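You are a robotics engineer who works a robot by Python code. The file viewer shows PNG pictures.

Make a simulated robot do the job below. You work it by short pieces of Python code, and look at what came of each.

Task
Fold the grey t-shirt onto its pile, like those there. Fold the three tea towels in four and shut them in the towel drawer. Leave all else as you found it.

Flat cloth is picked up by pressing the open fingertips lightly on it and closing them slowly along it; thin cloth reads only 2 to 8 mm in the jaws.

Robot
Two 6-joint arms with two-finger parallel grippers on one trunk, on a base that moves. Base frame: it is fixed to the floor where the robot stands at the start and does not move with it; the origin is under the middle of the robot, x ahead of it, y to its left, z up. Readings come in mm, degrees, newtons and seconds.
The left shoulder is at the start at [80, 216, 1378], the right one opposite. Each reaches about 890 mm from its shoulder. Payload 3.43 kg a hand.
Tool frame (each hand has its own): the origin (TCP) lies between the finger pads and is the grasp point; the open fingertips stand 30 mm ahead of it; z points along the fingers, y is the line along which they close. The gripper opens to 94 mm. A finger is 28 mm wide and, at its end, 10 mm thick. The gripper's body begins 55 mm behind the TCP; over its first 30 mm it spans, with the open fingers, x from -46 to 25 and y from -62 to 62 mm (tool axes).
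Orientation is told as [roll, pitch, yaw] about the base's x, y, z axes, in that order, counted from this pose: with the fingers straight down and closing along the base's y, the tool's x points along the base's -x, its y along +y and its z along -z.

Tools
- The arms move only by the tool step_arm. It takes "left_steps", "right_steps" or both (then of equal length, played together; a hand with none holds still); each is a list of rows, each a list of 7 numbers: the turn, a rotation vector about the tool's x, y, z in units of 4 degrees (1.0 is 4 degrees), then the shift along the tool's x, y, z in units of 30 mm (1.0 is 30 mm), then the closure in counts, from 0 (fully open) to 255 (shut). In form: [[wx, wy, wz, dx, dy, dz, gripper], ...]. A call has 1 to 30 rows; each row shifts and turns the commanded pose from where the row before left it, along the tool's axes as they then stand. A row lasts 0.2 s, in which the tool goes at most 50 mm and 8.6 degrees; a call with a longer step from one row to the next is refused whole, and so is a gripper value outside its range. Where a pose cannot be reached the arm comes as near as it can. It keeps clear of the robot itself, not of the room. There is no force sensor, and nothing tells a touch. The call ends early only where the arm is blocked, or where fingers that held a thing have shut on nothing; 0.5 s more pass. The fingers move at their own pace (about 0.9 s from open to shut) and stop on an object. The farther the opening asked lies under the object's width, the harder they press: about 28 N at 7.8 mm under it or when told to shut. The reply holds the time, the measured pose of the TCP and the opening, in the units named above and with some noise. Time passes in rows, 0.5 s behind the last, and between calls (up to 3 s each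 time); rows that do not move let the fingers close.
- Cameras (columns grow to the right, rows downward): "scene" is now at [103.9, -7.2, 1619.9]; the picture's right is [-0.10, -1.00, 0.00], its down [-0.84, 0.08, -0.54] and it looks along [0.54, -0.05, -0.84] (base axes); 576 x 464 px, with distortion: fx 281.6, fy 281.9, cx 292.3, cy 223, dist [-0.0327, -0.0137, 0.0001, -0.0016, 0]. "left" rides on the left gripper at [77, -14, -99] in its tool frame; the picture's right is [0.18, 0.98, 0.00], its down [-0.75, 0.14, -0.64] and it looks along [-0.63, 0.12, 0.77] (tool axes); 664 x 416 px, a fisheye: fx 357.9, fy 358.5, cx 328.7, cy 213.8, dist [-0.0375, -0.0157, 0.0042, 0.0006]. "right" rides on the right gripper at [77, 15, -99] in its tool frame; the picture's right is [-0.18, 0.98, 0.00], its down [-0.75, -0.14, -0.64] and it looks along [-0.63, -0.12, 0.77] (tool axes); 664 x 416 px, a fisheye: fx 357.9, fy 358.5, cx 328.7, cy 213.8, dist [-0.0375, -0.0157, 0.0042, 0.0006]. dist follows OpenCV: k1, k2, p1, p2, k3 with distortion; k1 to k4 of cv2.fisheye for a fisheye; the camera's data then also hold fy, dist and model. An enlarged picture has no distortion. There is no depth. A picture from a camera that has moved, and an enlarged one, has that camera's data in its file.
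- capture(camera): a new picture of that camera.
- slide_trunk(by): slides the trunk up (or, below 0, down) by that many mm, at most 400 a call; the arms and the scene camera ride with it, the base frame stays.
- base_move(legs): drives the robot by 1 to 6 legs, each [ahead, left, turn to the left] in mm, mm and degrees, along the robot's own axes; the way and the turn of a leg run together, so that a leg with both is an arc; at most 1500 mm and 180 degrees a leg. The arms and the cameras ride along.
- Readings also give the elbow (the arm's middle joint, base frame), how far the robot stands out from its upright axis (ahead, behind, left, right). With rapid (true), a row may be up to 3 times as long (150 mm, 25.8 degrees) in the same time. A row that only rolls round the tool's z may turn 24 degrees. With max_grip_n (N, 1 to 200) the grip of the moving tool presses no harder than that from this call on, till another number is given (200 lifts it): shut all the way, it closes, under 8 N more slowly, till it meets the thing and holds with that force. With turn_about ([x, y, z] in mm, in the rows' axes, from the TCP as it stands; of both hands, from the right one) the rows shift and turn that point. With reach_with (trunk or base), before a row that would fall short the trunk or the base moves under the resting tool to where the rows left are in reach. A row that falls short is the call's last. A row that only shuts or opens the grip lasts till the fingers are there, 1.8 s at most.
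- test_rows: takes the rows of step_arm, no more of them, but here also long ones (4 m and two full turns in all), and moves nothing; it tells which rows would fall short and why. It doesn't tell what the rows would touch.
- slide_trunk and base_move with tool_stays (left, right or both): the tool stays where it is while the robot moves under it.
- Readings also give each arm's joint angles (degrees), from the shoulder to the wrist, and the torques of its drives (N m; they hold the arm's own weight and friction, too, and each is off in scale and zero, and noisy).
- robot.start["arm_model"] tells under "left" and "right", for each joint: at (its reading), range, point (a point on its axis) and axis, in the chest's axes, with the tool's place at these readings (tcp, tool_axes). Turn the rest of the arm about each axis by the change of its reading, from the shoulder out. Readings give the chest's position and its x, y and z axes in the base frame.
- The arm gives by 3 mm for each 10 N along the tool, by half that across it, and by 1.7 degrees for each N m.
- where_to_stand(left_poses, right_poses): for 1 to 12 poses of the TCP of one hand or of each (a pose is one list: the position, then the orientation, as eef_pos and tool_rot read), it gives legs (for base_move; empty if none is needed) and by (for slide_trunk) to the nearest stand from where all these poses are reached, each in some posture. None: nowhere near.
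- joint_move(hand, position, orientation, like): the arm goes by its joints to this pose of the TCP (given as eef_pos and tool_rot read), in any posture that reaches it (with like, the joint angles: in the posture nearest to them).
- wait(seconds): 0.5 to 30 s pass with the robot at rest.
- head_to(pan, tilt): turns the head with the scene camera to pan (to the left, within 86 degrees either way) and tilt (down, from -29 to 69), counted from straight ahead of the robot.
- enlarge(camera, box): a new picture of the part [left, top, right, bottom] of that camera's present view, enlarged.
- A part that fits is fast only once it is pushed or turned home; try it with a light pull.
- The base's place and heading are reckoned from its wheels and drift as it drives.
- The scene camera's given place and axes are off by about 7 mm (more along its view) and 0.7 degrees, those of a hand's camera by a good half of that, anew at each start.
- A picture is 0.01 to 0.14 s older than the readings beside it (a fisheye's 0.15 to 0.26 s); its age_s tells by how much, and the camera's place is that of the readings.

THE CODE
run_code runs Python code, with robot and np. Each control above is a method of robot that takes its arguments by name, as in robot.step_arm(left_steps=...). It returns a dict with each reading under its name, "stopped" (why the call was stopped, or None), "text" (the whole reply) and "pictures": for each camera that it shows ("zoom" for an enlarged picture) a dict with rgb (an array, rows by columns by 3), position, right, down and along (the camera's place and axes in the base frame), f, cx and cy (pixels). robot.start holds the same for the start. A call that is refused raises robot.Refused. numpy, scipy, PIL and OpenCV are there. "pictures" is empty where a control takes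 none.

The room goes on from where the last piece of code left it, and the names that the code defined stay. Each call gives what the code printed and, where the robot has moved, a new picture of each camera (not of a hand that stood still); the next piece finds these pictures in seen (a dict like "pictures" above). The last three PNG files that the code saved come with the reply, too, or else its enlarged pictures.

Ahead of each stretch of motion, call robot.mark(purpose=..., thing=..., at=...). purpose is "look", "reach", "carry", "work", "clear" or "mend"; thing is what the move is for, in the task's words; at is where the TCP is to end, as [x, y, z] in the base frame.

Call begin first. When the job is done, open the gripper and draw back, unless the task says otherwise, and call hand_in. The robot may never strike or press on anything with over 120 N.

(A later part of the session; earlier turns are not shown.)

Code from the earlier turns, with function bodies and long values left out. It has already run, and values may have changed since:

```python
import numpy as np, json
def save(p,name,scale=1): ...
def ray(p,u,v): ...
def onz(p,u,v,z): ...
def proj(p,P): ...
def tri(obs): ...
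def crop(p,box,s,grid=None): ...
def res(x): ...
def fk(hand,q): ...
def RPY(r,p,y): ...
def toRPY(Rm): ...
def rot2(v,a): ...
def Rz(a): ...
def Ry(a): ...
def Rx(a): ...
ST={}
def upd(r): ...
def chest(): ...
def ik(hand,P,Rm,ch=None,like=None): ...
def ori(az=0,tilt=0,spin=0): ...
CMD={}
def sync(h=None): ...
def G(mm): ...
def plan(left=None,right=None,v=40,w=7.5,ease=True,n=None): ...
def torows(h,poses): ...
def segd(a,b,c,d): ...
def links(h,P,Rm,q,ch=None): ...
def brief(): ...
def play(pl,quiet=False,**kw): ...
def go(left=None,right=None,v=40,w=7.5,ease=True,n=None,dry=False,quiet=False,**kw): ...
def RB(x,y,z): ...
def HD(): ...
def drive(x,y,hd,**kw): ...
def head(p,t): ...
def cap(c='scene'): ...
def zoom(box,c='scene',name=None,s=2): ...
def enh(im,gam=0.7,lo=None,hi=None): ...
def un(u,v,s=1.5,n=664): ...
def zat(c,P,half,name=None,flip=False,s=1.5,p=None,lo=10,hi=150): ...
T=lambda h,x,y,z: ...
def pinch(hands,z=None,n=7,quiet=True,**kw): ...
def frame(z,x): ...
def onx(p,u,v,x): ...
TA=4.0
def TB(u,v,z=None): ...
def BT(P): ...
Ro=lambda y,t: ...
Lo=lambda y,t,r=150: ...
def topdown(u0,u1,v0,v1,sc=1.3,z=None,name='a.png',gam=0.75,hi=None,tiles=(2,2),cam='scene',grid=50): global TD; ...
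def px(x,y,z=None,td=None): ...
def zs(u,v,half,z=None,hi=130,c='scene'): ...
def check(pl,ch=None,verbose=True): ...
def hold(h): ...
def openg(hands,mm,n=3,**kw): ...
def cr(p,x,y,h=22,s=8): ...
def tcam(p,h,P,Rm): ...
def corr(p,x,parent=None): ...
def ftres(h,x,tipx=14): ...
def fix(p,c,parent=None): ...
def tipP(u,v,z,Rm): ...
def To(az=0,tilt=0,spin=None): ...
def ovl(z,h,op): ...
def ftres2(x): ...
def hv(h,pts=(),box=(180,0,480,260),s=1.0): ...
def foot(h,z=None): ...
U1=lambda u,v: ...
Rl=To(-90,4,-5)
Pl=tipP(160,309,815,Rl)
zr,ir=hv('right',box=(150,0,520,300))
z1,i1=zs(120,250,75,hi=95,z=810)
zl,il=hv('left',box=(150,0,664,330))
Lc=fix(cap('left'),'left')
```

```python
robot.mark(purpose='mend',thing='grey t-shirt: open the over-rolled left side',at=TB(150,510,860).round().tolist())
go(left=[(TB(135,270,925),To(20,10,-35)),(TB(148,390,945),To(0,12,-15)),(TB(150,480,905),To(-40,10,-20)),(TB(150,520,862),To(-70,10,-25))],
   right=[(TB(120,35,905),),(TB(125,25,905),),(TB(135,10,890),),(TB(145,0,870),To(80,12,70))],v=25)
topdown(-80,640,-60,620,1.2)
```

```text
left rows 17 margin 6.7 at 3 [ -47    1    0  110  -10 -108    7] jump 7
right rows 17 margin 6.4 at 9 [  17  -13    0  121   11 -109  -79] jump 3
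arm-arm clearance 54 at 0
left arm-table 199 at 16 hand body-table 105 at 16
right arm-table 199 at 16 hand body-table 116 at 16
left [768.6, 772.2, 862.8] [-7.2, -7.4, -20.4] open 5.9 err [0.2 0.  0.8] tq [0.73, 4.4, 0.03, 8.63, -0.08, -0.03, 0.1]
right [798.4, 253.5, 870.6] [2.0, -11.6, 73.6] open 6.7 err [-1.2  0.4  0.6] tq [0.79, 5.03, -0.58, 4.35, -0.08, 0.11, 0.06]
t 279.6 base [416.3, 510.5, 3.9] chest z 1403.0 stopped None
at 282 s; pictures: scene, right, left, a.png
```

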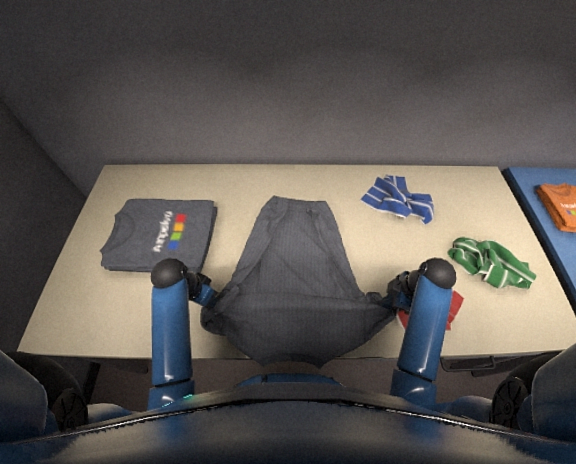

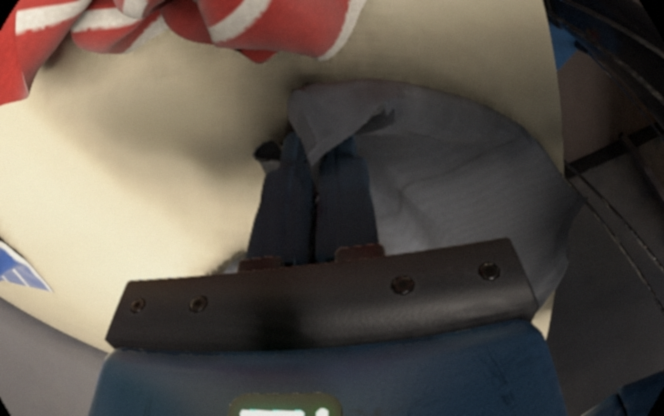

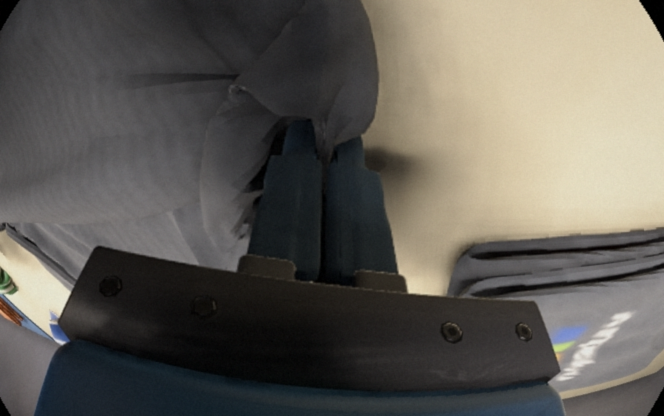

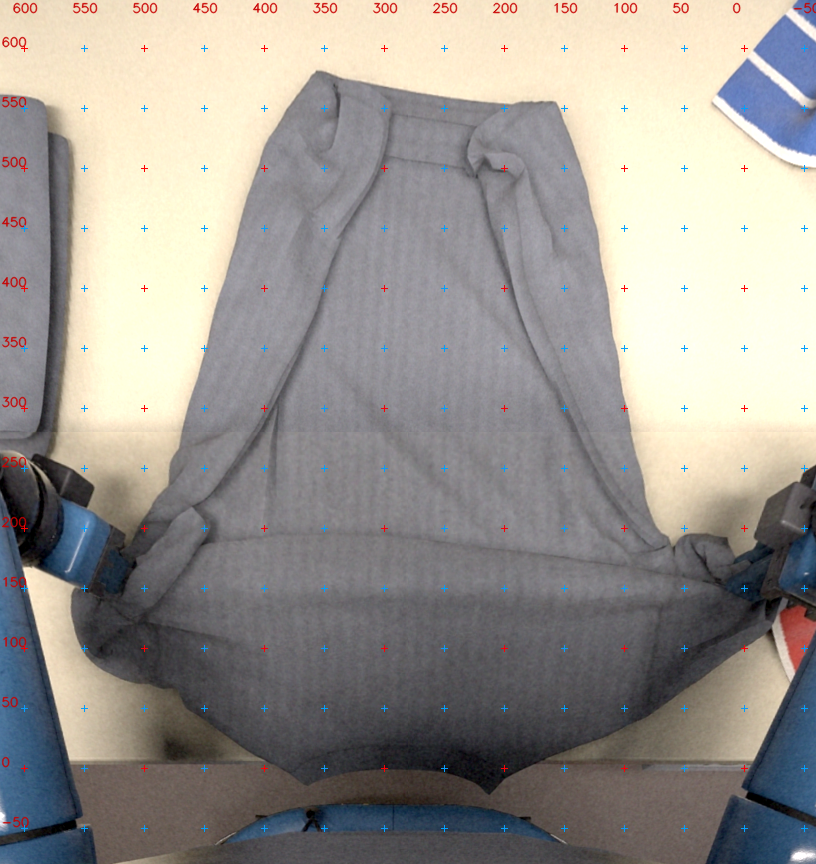

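```python
go(left=[(TB(158,522,840),To(-70,4,-20))],right=[(TB(158,4,838),To(80,5,70))],v=18,quiet=True)
robot.mark(purpose='mend',thing='grey t-shirt sleeves',at=TB(120,620,935).round().tolist())
openg(['left','right'],42)
go(left=[(TB(156,528,900),None,G(48)),(TB(130,630,935),To(-35,12,-30),G(50))],right=[(TB(156,0,900),None,G(48)),(TB(135,-90,935),To(50,16,45),G(50))],v=30)
topdown(-80,640,-60,620,1.3)
```

```text
left rows 8 margin 5.9 at 7 [  33  -10    0  124   12 -109  -59] jump 8
right rows 8 margin 2.3 at 7 [  40   -4    0  118   17 -113  -79] jump 6
arm-arm clearance 323 at 5
left arm-table 193 at 0 hand body-table 102 at 0
right arm-table 191 at 0 hand body-table 102 at 0
left [740.0, 880.8, 935.6] [-1.3, -12.0, -25.9] open 47.9 err [-0.7  0.3  0.6] tq [0.36, 4.77, 0.01, 8.41, 0.17, 0.03, 0.12]
right [794.0, 162.7, 935.8] [1.2, -15.9, 48.5] open 48.7 err [-1.9  0.1  0.8] tq [1.07, 5.18, -0.45, 4.49, 0.06, 0.01, -0.01]
t 290.8 base [416.3, 510.5, 3.9] chest z 1403.0 stopped None
at 291 s; pictures: scene, right, left, a.png
```

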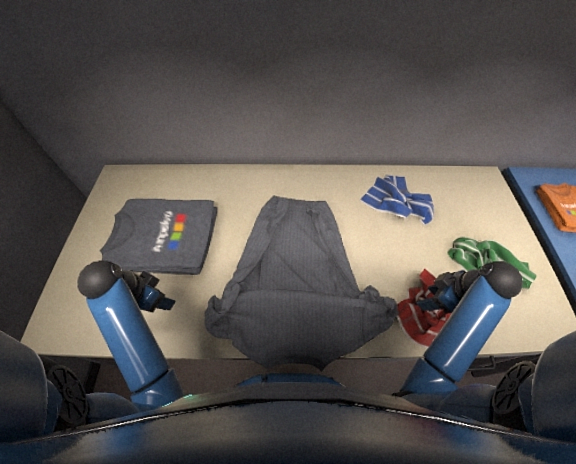

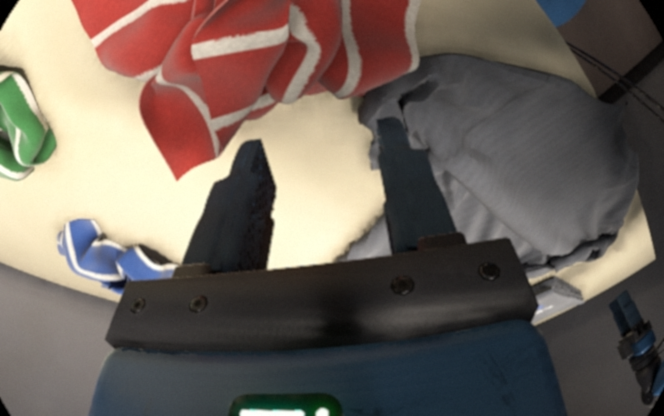

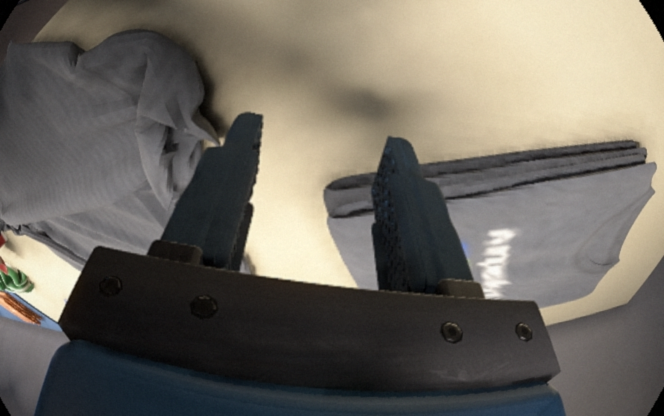

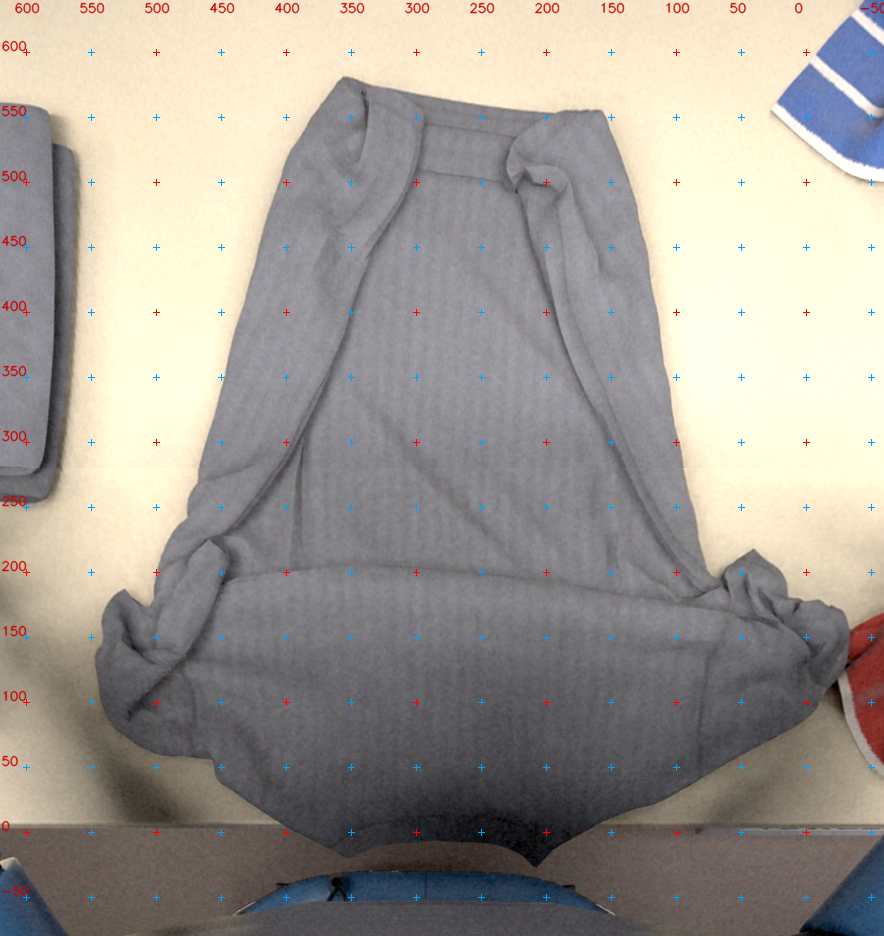

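```python
sync()
robot.mark(purpose='mend',thing='grey t-shirt shoulders',at=TB(52,88,831).round().tolist())
go(left=[(TB(75,520,915),To(-40,6,-80),G(50)),(TB(52,442,868),To(0,0,-118)),(TB(53,440,830.5),)],right=[(TB(75,15,915),To(50,8,85),G(50)),(TB(52,86,868),To(0,0,115)),(TB(53,88,830.5),)],v=30,w=8)
zl,il=hv('left'); zr,ir=hv('right'); save(np.hstack([il,ir]),'a.png',0.8)
```

```text
left rows 14 margin 5.5 at 0 [  32  -11    0  125   12 -110  -61] jump 7
right rows 14 margin 2.3 at 0 [  40   -6    0  120   17 -113  -81] jump 6
arm-arm clearance 226 at 13
left arm-table 180 at 13 hand body-table 85 at 13
right arm-table 180 at 13 hand body-table 85 at 13
left [678.2, 685.3, 831.8] [0.6, 0.4, -114.0] open 50.7 err [ 1.  -0.3  1.3] tq [0.25, -0.43, 0.0, 6.2, 0.21, -0.05, 0.06]
right [700.9, 334.5, 832.2] [-0.5, 0.1, 119.0] open 48.7 err [-0.8  0.   1.7] tq [1.09, -1.03, -0.47, 2.81, 0.0, 0.03, -0.01]
t 294.4 base [416.3, 510.5, 3.9] chest z 1403.1 stopped None
at 294 s; pictures: scene, right, left, a.png
```

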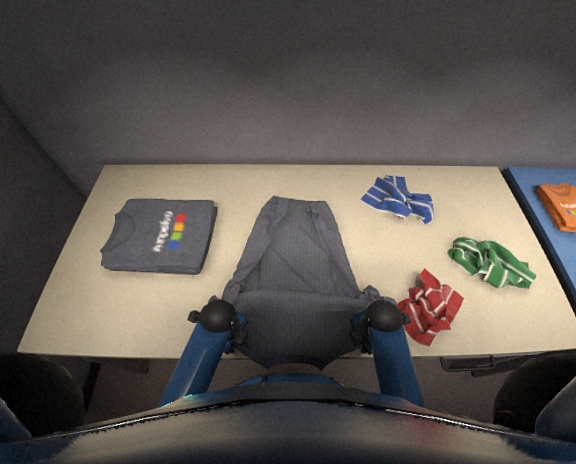

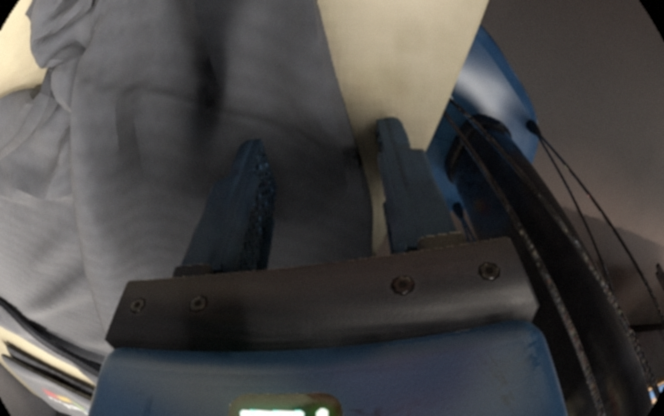

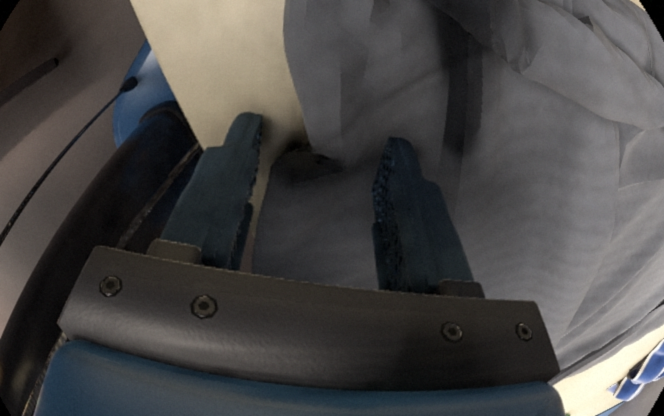

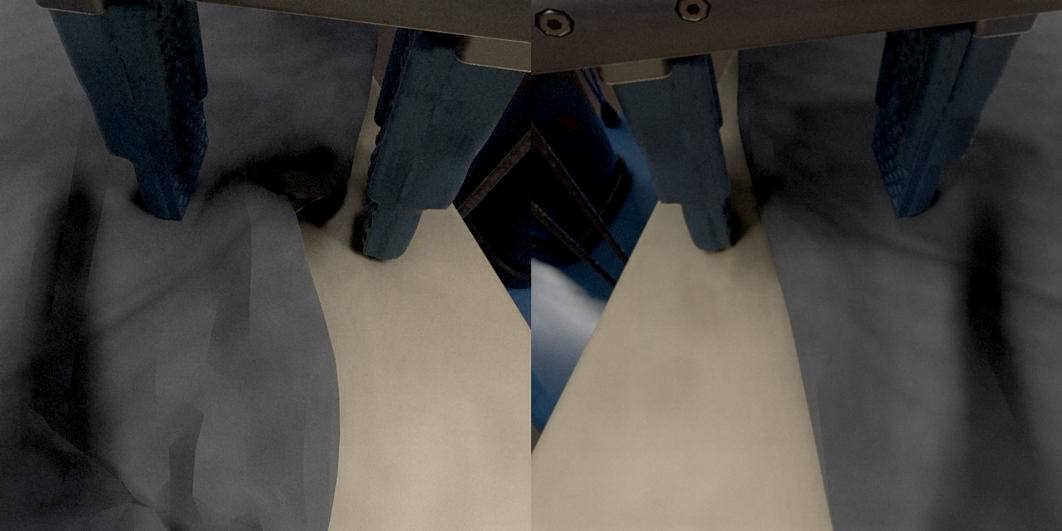

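```python
pinch(['left','right'],n=7)
robot.mark(purpose='mend',thing='grey t-shirt: let it hang smooth',at=TB(590,115,1500).round().tolist())
pl=go(left=[(TB(95,455,930),To(0,10,-112)),(TB(300,480,1170),To(0,52,-105)),(TB(590,488,1500),To(0,85,-100))],right=[(TB(95,100,930),To(0,10,110)),(TB(300,112,1170),To(0,52,105)),(TB(590,115,1500),To(0,85,100))],v=36,dry=True)
if min(ST['left_opening'],ST['right_opening'])>1.5 and check(pl,verbose=False):
    play(pl); head(0,38); z1=zoom([150,60,440,330]); save(enh(z1['rgb'],0.8,10,130),'a.png',1.7)
```

```text
pinch [('left', 6.4, [679.5, 685.3, 832.0]), ('right', 6.7, [701.6, 335.1, 832.4])]
left rows 26 margin 3.0 at 8 [  -7   -8    0  144   -3 -102 -103] jump 6
right rows 26 margin 3.4 at 8 [  -9   -7    0  144   -5 -102 -101] jump 6
arm-arm clearance 228 at 0
left arm-table 195 at 0 hand body-table 99 at 0
right arm-table 195 at 0 hand body-table 98 at 0
left [1209.2, 771.1, 1501.5] [85.2, 10.1, -86.7] open 3.9 err [-0.3  0.1  1.5] tq [1.69, 22.48, 0.17, 7.44, -0.37, 1.29, 0.1]
right [1237.2, 400.7, 1498.9] [-84.8, 10.0, 95.2] open 3.1 err [ 1.7  1.8 -1.1] tq [2.0, 18.26, -0.47, 3.91, -0.38, 0.89, 0.0]
t 313.1 base [416.3, 510.5, 3.9] chest z 1403.0 stopped None
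at 315 s; pictures: scene, right, left, a.png
```

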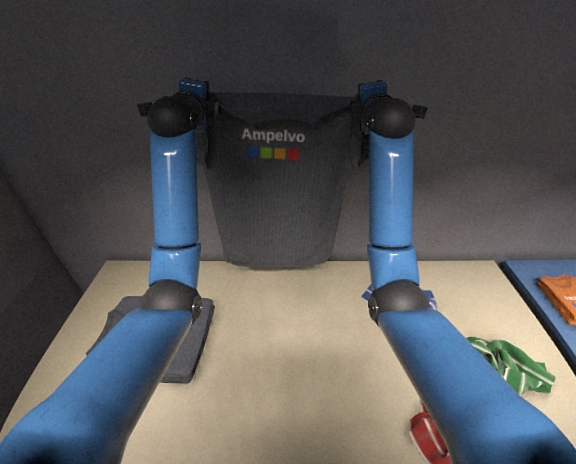

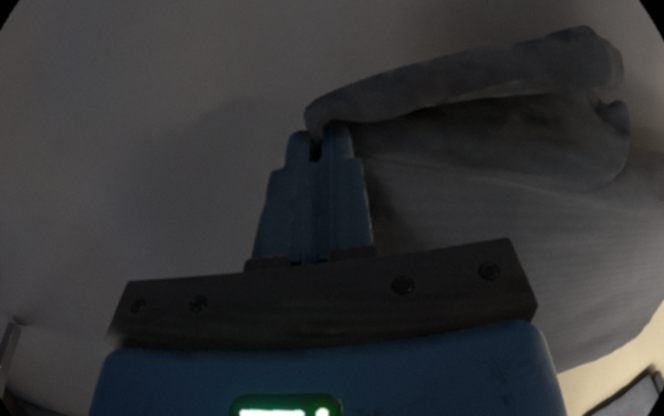

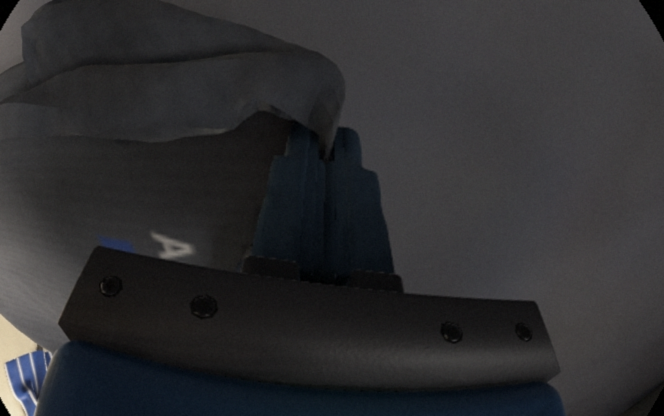

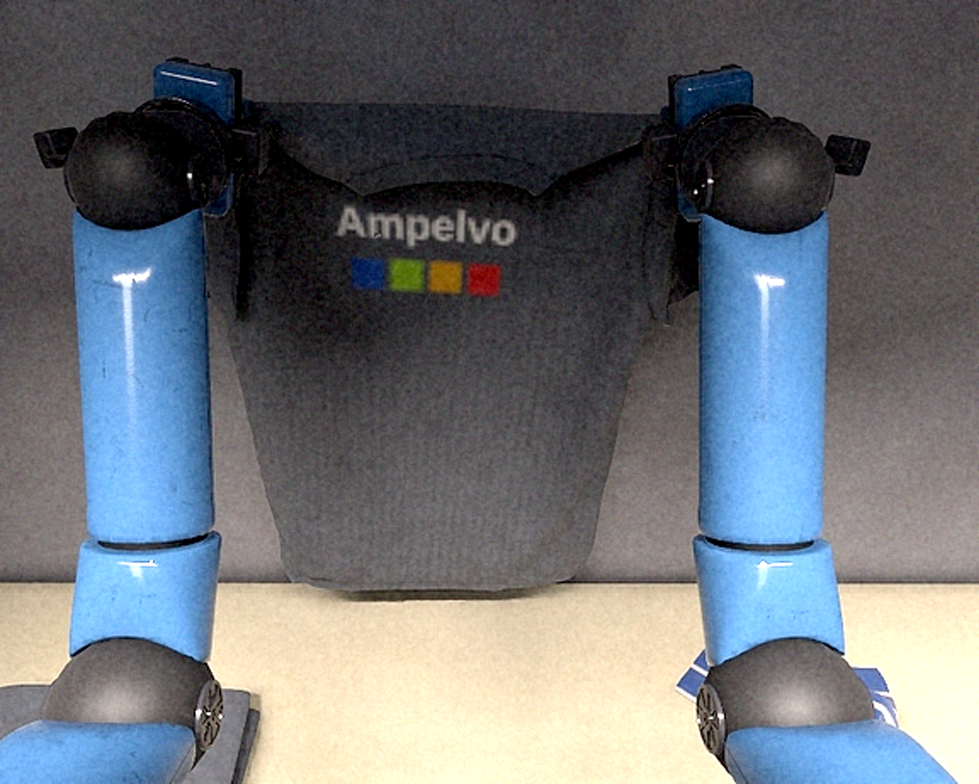

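```python
robot.mark(purpose='mend',thing='grey t-shirt: lay it flat face down',at=TB(8,118,850).round().tolist())
pl=go(left=[(TB(590,490,1415),To(0,82,-100)),(TB(500,490,1325),To(0,72,-100)),(TB(300,490,1140),To(0,50,-102)),(TB(110,490,965),To(0,18,-105))],
      right=[(TB(590,118,1415),To(0,82,100)),(TB(500,118,1325),To(0,72,100)),(TB(300,118,1140),To(0,50,102)),(TB(110,118,965),To(0,18,105))],v=30,dry=True)
if check(pl,verbose=False):
    play(pl); head(0,57); topdown(-80,700,-60,660,1.1)
```

```text
left rows 27 margin 4.4 at 21 [  -3  -12    0  143   -1  -97 -101] jump 5
right rows 27 margin 5.3 at 21 [-12 -11   0 142  -6 -98 -95] jump 5
arm-arm clearance 256 at 4
left arm-table 199 at 15 hand body-table 195 at 26
right arm-table 200 at 16 hand body-table 195 at 26
left [731.9, 738.1, 964.0] [18.1, 4.7, -100.1] open 3.9 err [ 1.3 -1.4 -1. ] tq [1.42, 1.11, 0.12, 8.31, -0.24, 0.08, 0.05]
right [756.7, 369.8, 964.2] [-17.5, 4.3, 108.2] open 3.1 err [ 0.2  1.4 -0.8] tq [1.0, 0.72, -0.56, 4.47, -0.23, 0.16, -0.06]
t 321.9 base [416.3, 510.5, 3.9] chest z 1403.0 stopped None
at 323 s; pictures: scene, right, left, a.png
```

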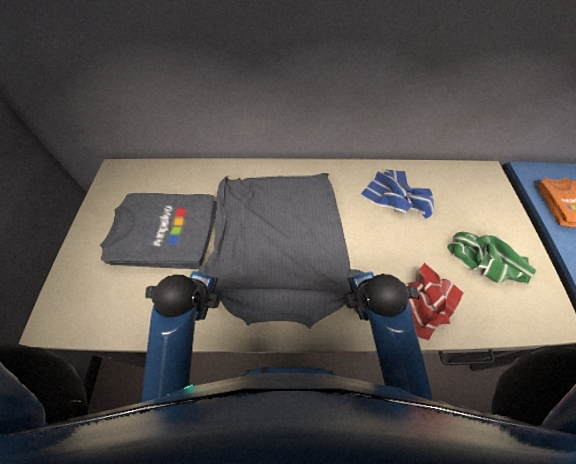

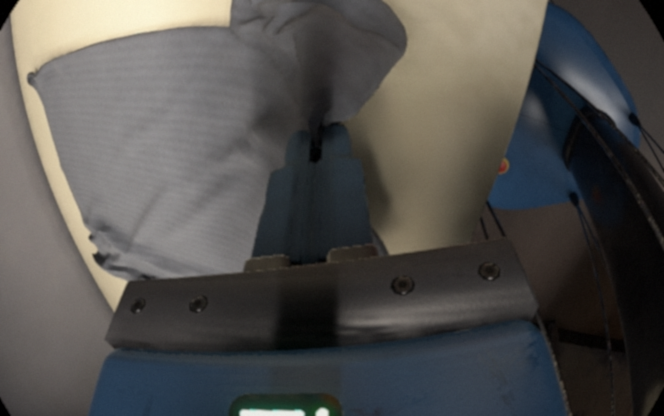

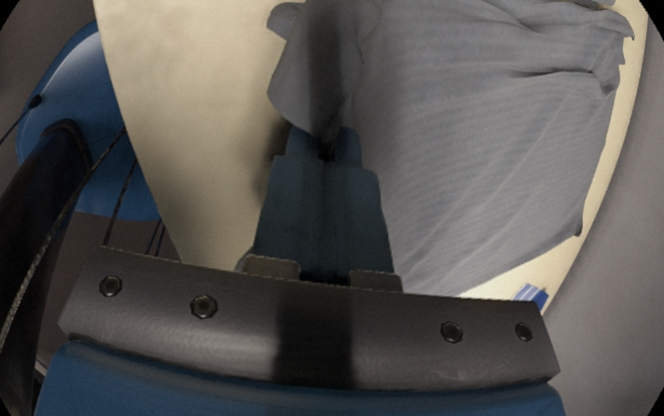

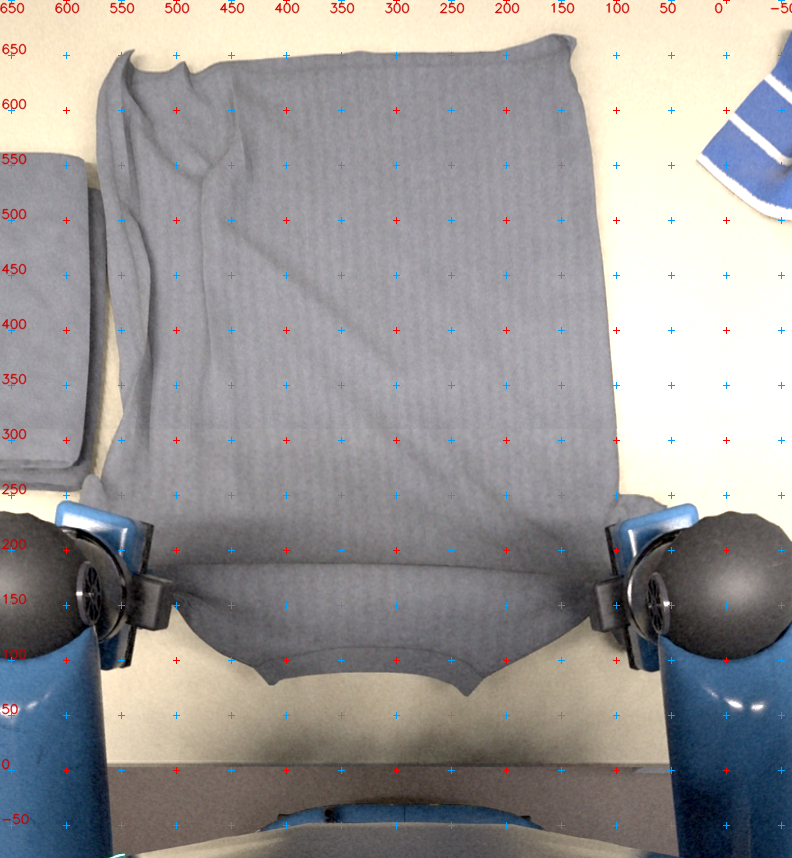

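```python
pl=go(left=[(TB(40,472,915),To(0,10,-108)),(TB(8,462,880),To(0,6,-110)),(TB(6,458,842),To(0,3,-112))],
      right=[(TB(40,102,915),To(0,10,108)),(TB(8,96,880),To(0,6,110)),(TB(6,98,842),To(0,3,112))],v=20,dry=True)
if check(pl,verbose=False):
    play(pl); topdown(-80,700,-80,660,1.1)
```

```text
left rows 10 margin 7.2 at 0 [  -4  -26    0  140   -1  -97 -101] jump 4
right rows 10 margin 7.9 at 0 [-14 -24   0 139  -4 -98 -93] jump 4
arm-arm clearance 239 at 9
left arm-table 191 at 9 hand body-table 99 at 9
right arm-table 191 at 9 hand body-table 99 at 9
left [631.1, 699.2, 841.1] [3.0, 1.5, -107.6] open 3.9 err [ 2.1 -1.1 -0.9] tq [0.34, -2.54, 0.1, 8.14, 0.0, -0.11, 0.09]
right [654.0, 341.4, 842.3] [-2.9, 1.0, 115.9] open 3.1 err [-0.1  0.2  0.3] tq [0.72, -2.65, -0.35, 3.96, -0.19, 0.0, 0.05]
t 325.8 base [416.3, 510.5, 3.9] chest z 1403.0 stopped None
at 327 s; pictures: scene, right, left, a.png
```

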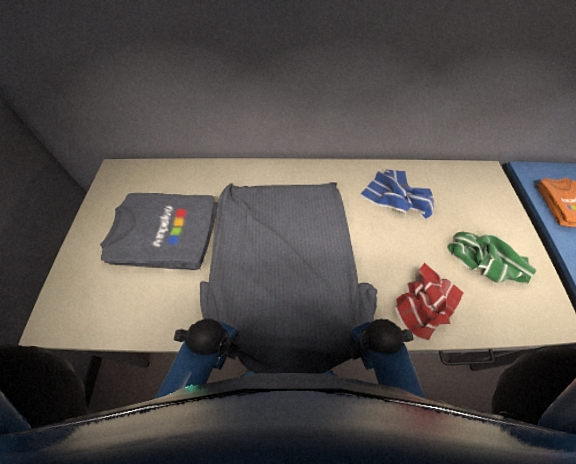

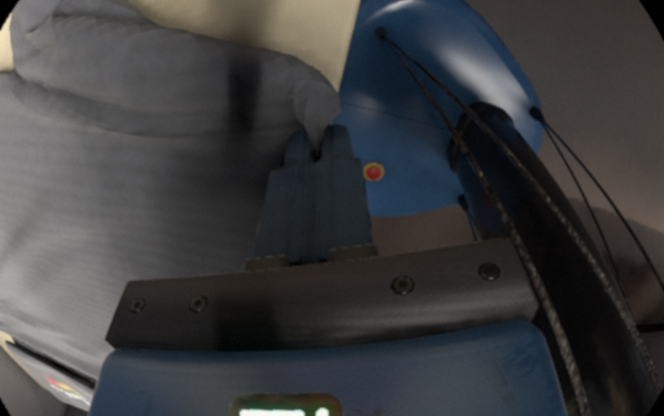

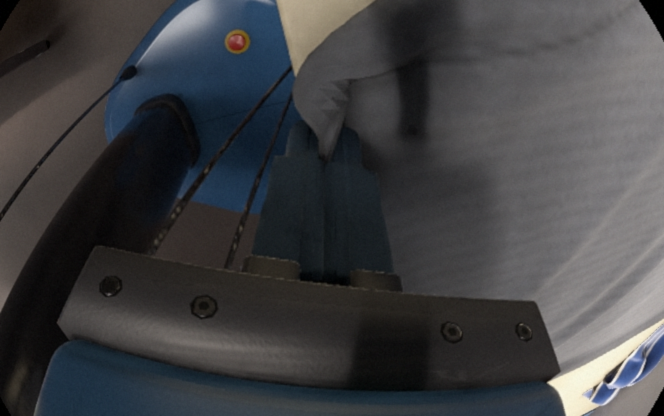

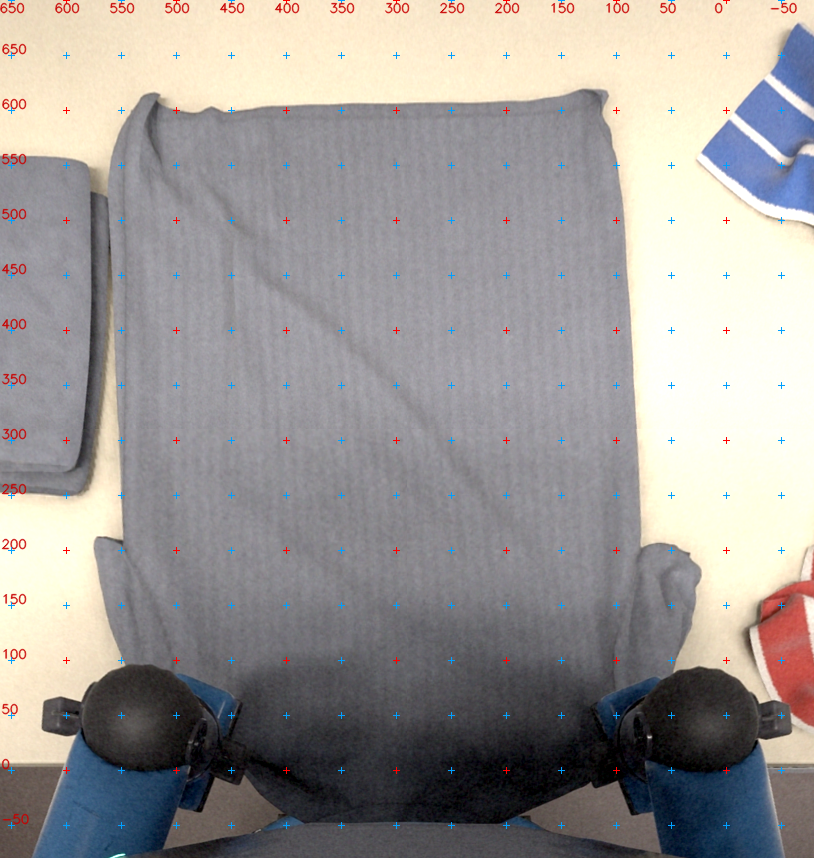

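```python
robot.mark(purpose='reach',thing='grey t-shirt sleeves',at=TB(120,-50,925).round().tolist())
go(left=[(TB(14,460,838),)],right=[(TB(14,96,838),)],quiet=True)
openg(['left','right'],40)
go(left=[(TB(20,466,895),None,G(48)),(TB(110,630,925),To(-80,14,-85),G(50))],right=[(TB(20,90,895),None,G(48)),(TB(110,-50,925),To(75,12,80),G(50))],v=32)
topdown(-80,320,-60,660,1.5)
zl,il=hv('left',box=(130,0,560,300)); zr,ir=hv('right',box=(110,0,540,300)); save(np.hstack([il,ir]),'b.png')
```

```text
left rows 10 margin -2.6 at 9 [  37   -7    0  119   14 -118 -115] jump 11
right rows 10 margin -0.7 at 9 [  34   -9    0  121   13 -116 -109] jump 9
arm-arm clearance 244 at 0
left arm-table 201 at 0 hand body-table 108 at 0
right arm-table 201 at 0 hand body-table 108 at 0
left rows 10 margin -2.6 at 9 [  37   -7    0  119   14 -118 -115] jump 11
right rows 10 margin -0.7 at 9 [  34   -9    0  121   13 -116 -109] jump 9
arm-arm clearance 244 at 0
left arm-table 201 at 0 hand body-table 108 at 0
right arm-table 201 at 0 hand body-table 108 at 0
Traceback (most recent call last):
  File "code109", line 5, in <module>
    go(left=[(TB(20,466,895),None,G(48)),(TB(110,630,925),To(-80,14,-85),G(50))],right=[(TB(20,90,895),None,G(48)),(TB(110,-50,925),To(75,12,80),G(50))],v=32)
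    ~~^^^^^^^^^^^^^^^^^^^^^^^^^^^^^^^^^^^^^^^^^^^^^^^^^^^^^^^^^^^^^^^^^^^^^^^^^^^^^^^^^^^^^^^^^^^^^^^^^^^^^^^^^^^^^^^^^^^^^^^^^^^^^^^^^^^^^^^^^^^^^^^^^^^^^^^^
RuntimeError: unreachable
at 329 s; pictures: scene, right, left
```

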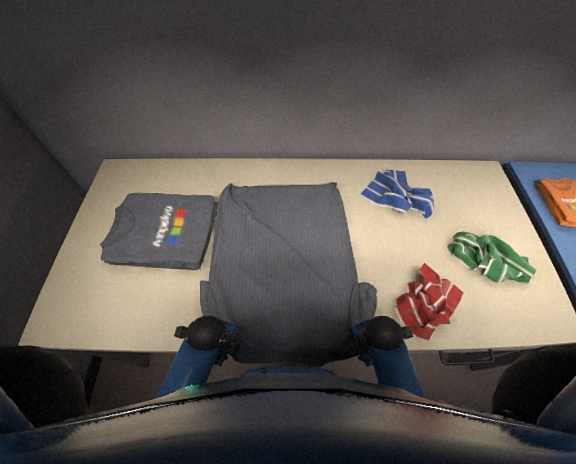

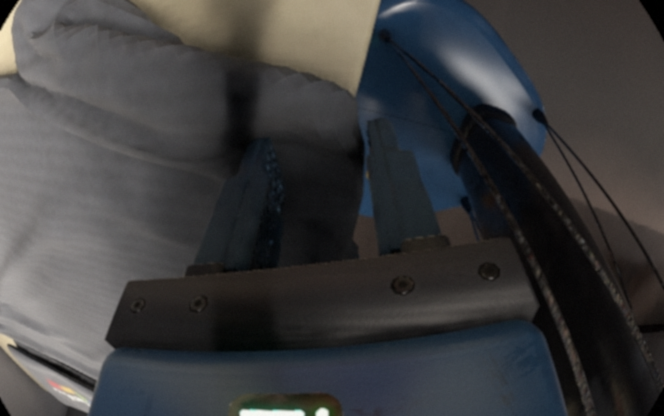

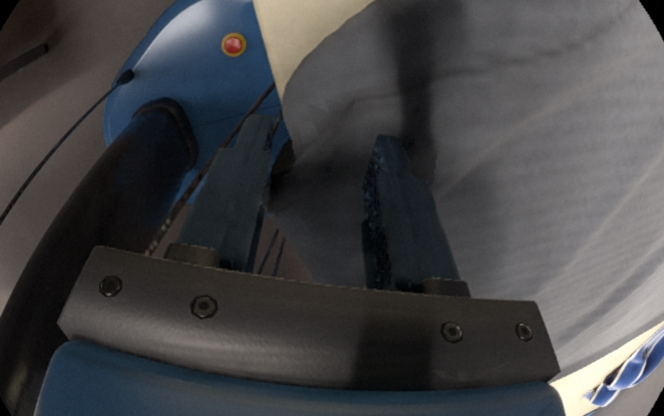

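```python
go(left=[(TB(20,466,895),None,G(48)),(TB(115,620,915),To(-50,14,-80),G(50))],right=[(TB(20,90,895),None,G(48)),(TB(115,-40,915),To(45,12,78),G(50))],v=32)
topdown(-80,320,-60,660,1.5)
zl,il=hv('left',box=(130,0,560,300)); zr,ir=hv('right',box=(110,0,540,300)); save(np.hstack([il,ir]),'b.png')
```

```text
left rows 10 margin 7.0 at 9 [  35  -12    0  122   15 -108 -110] jump 11
right rows 10 margin 8.1 at 9 [  32  -13    0  123   12 -107 -106] jump 8
arm-arm clearance 244 at 0
left arm-table 200 at 0 hand body-table 108 at 0
right arm-table 200 at 0 hand body-table 108 at 0
left [693.3, 801.5, 913.3] [6.9, -8.3, -85.3] open 48.7 err [-33.2 -68.   -1.7] tq [0.46, 0.8, -0.01, 8.49, 0.18, 0.03, 0.11]
right [733.4, 258.4, 914.1] [-6.2, -7.1, 91.0] open 48.2 err [-39.1  47.3  -0.9] tq [0.15, 0.32, -0.55, 4.51, 0.02, 0.12, 0.1]
t 332.1 base [416.3, 510.5, 3.9] chest z 1403.0 stopped None
at 332 s; pictures: scene, right, left, a.png, b.png
```

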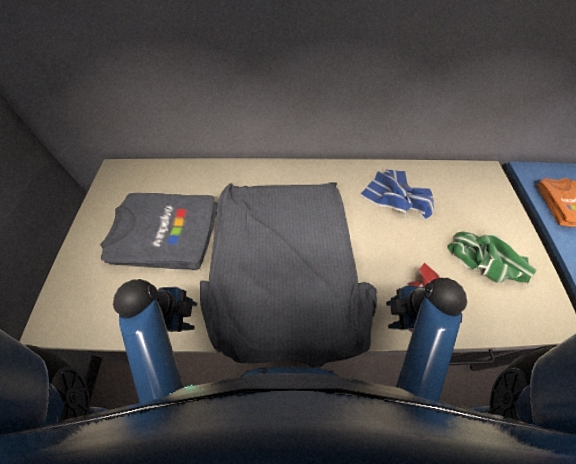

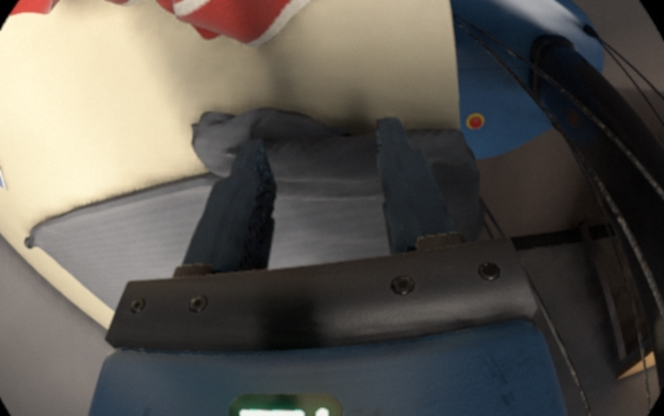

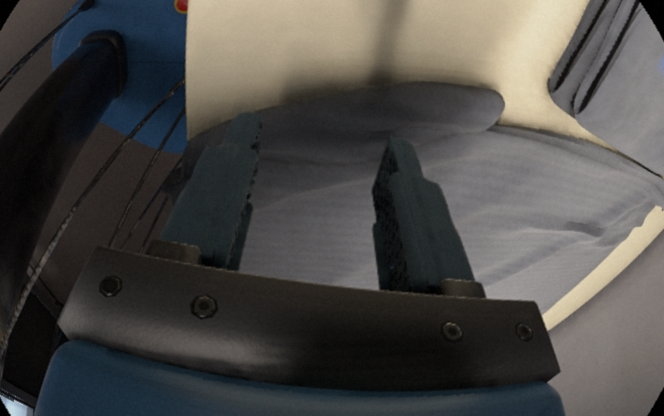

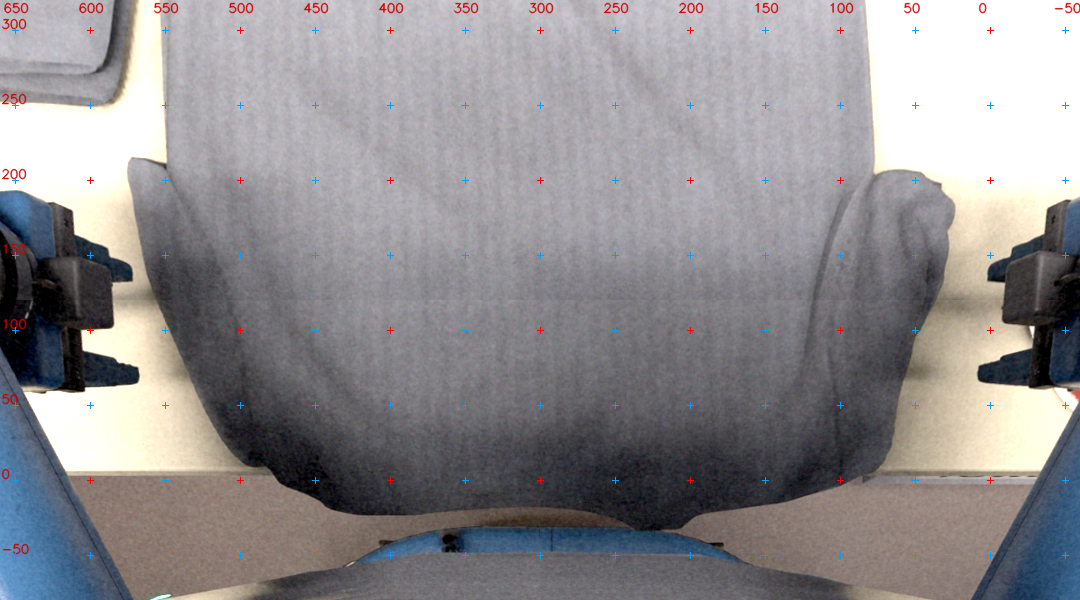

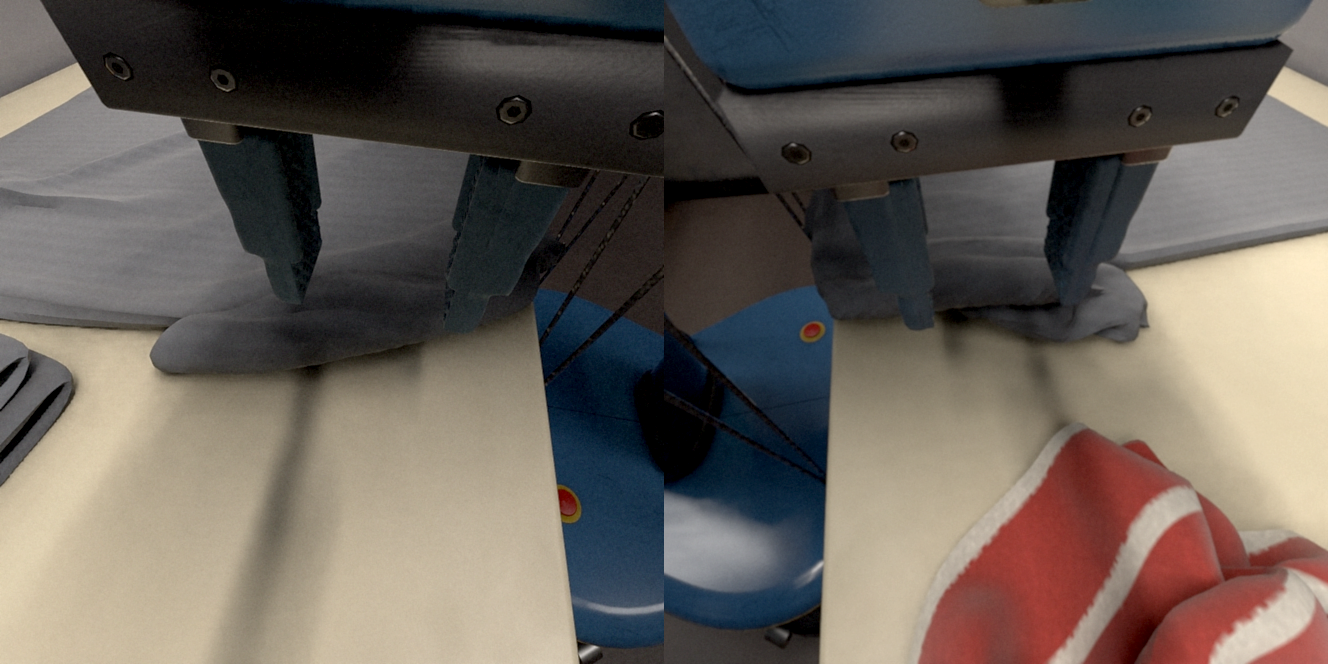

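```python
lib3=r'''
_play0=play
def play(pl,quiet=False,**kw):
    r=_play0(pl,quiet,**kw)
    for h in pl:
        e=np.array(ST[h+'_eef_pos'])-CMD[h][0]
        if np.linalg.norm(e)>8:
            print('SHORT',h,e.round(1),[l for l in r['text'].split('\n') if not any(l.startswith(k) for k in('left_','right_','clock','trunk','robot x','stands','chest','head'))]); sync(h)
    return r
_plan0=plan
def plan(left=None,right=None,v=40,w=7.5,ease=True,n=None):
    for k in range(8):
        pl=_plan0(left,right,v,w,ease,n); j=0
        for h,poses in pl.items():
            like=np.array(ST[h+'_joint angles'],float)
            for P,Rm,g in poses:
                q,_=ik(h,P,Rm,None,like); d=np.abs(q-like); j=max(j,d[:4].max(),d[4:].max()*0.6); like=q
        if j<=8.5 or j>60 or n: break
        v*=0.87; w*=0.93
    return pl
'''
open('/workdir/lib.py','a').write(lib3); exec(lib3)
sync()
pl=go(left=[(TB(40,510,885),To(0,2,-30),G(50)),(TB(27,490,860),To(0,0,-12)),(TB(27,490,831),)],
      right=[(TB(230,300,960),To(40,16,35),G(50)),(TB(195,548,880),To(45,6,20)),(TB(188,553,831),To(0,0,15))],v=40,dry=True)
```

```text
left rows 45 margin 11.3 at 0 [  23  -23    0  130   10 -104 -108] jump 4
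right rows 45 margin -2.8 at 44 [-56  52   0  12   0 -64  41] jump 20
arm-arm clearance 12 at 40
left arm-table 180 at 44 hand body-table 86 at 44
right arm-table 183 at 44 hand body-table 86 at 44
at 332 s; pictures: none, as the robot has not moved
```

```python
def evalposes(poses,bu,bv,hd,zc):
    ch=(TB(bu,bv,zc),Rz(TA+hd)); mm=99; cl=999
    for PL,RL,PR,RR in poses:
        ql,ml=ik('left',PL,RL,ch); qr,mr=ik('right',PR,RR,ch); mm=min(mm,ml,mr)
        A=links('left',PL,RL,ql,ch); B=links('right',PR,RR,qr,ch)
        cl=min(cl,min(segd(a,b,c,e)-r1-r2 for a,b,r1 in A for c,e,r2 in B))
    return round(mm,1),round(cl)
PS=[(TB(27,490,831),To(0,0,-10),TB(188,553,831),To(0,0,15)),(TB(28,430,885),To(0,3,-5),TB(198,445,920),To(0,8,10)),(TB(30,385,845),To(0,0,0),TB(206,350,850),To(0,0,0))]
for bv,hd,zc in[(287,0,1350),(400,0,1380),(450,0,1403),(287,25,1403),(330,30,1403),(350,20,1403),(400,20,1403)]:
    print(bv,hd,zc,evalposes(PS,-225,bv,hd,zc))
```

```text
287 0 1350 (np.float64(6.8), 6)
400 0 1380 (np.float64(7.8), -17)
450 0 1403 (np.float64(11.0), -27)
287 25 1403 (np.float64(9.7), 11)
330 30 1403 (np.float64(8.6), 7)
350 20 1403 (np.float64(9.4), 1)
400 20 1403 (np.float64(9.3), -10)
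at 332 s; pictures: none, as the robot has not moved
```

```python
robot.mark(purpose='reach',thing='grey t-shirt sleeve edges',at=TB(140,45,831).round().tolist())
go(left=[(TB(135,556,870),To(0,2,5),G(52)),(TB(138,549,831),To(0,0,14))],right=[(TB(135,40,875),To(0,2,0),G(56)),(TB(138,46,831),To(0,0,-12))],v=28,w=8)
zl,il=hv('left'); zr,ir=hv('right'); save(np.hstack([il,ir]),'a.png',0.8)
```

```text
left rows 15 margin 11.2 at 0 [  23  -22    0  130   10 -104 -105] jump 9
right rows 15 margin 10.6 at 0 [  22  -21    0  129    9 -104 -103] jump 9
arm-arm clearance 258 at 0
left arm-table 181 at 14 hand body-table 86 at 14
right arm-table 180 at 14 hand body-table 86 at 14
left [754.4, 800.6, 834.9] [-0.6, 0.0, 18.0] open 51.5 err [0.  0.3 3.9] tq [0.5, 1.84, 0.21, 4.77, 0.32, 0.07, 0.08]
right [789.5, 298.4, 833.8] [0.5, 0.0, -7.9] open 56.3 err [ 0.  -0.1  2.8] tq [0.67, 1.37, -0.46, 2.41, 0.06, 0.16, 0.02]
t 335.8 base [416.3, 510.5, 3.9] chest z 1403.2 stopped None
at 336 s; pictures: scene, right, left, a.png
```

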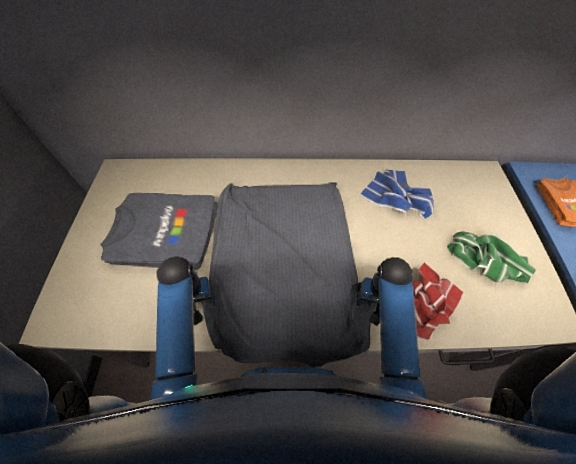

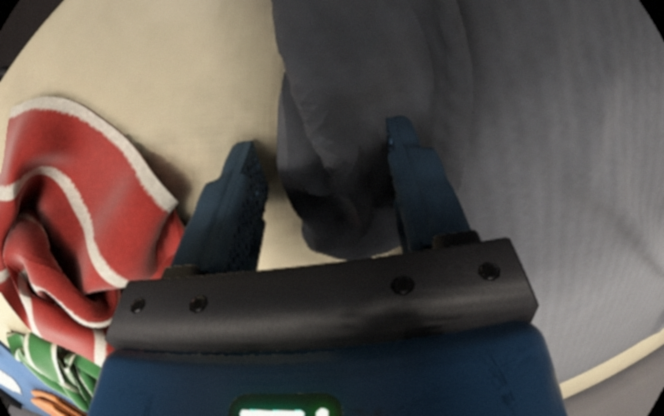

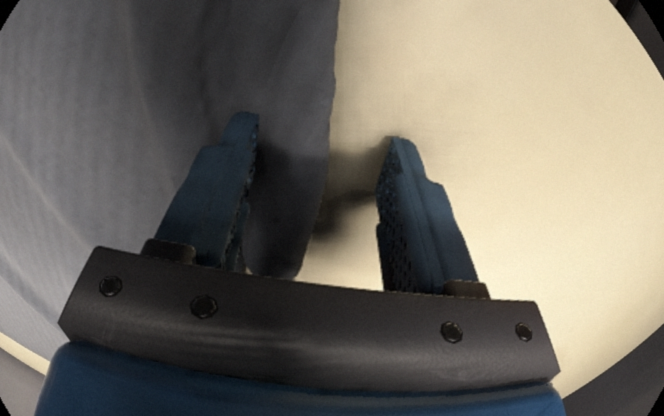

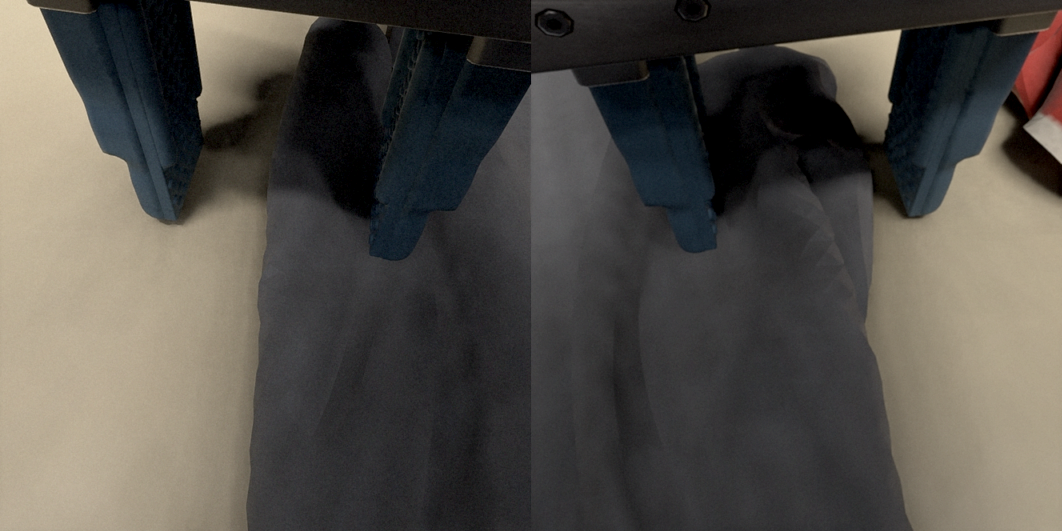

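```python
for h in('left','right'): CMD[h][0]=CMD[h][0]+[0,0,1.0]
pinch(['left','right'],n=7)
robot.mark(purpose='work',thing='grey t-shirt: fold the sides in',at=TB(140,228,852).round().tolist())
if min(ST['left_opening'],ST['right_opening'])>1.5:
    go(left=[(TB(138,525,878),To(0,0,10)),(TB(140,450,908),To(-90,3,5)),(TB(141,395,890),To(-90,7,0)),(TB(141,372,855),To(-90,9,0))],
       right=[(TB(138,70,878),To(0,0,-8)),(TB(139,148,908),To(90,3,-4)),(TB(140,204,890),To(90,7,0)),(TB(140,228,855),To(90,9,0))],v=20)
topdown(-80,660,40,600,1.3)
```

```text
pinch [('left', 3.9, [755.3, 799.5, 835.0]), ('right', 8.1, [790.1, 300.2, 834.1])]
left rows 14 margin 5.8 at 7 [  -9  -10    0  120    3 -109   15] jump 3
right rows 14 margin 6.0 at 7 [ -14   -9    0  119    3 -109   19] jump 3
arm-arm clearance 15 at 13
left arm-table 188 at 0 hand body-table 95 at 0
right arm-table 188 at 0 hand body-table 95 at 0
left [770.2, 624.2, 853.1] [-8.7, -0.1, 4.1] open 3.6 err [ 0.5  0.3 -1.9] tq [0.98, 4.93, 0.07, 8.66, 0.28, -0.22, 0.03]
right [779.3, 481.1, 853.4] [8.8, 0.1, 4.1] open 4.8 err [ 0.5  0.9 -1.6] tq [1.39, 4.74, -0.82, 4.35, 0.21, 0.06, -0.13]
t 347.2 base [416.3, 510.5, 3.9] chest z 1403.0 stopped None
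at 347 s; pictures: scene, right, left, a.png
```

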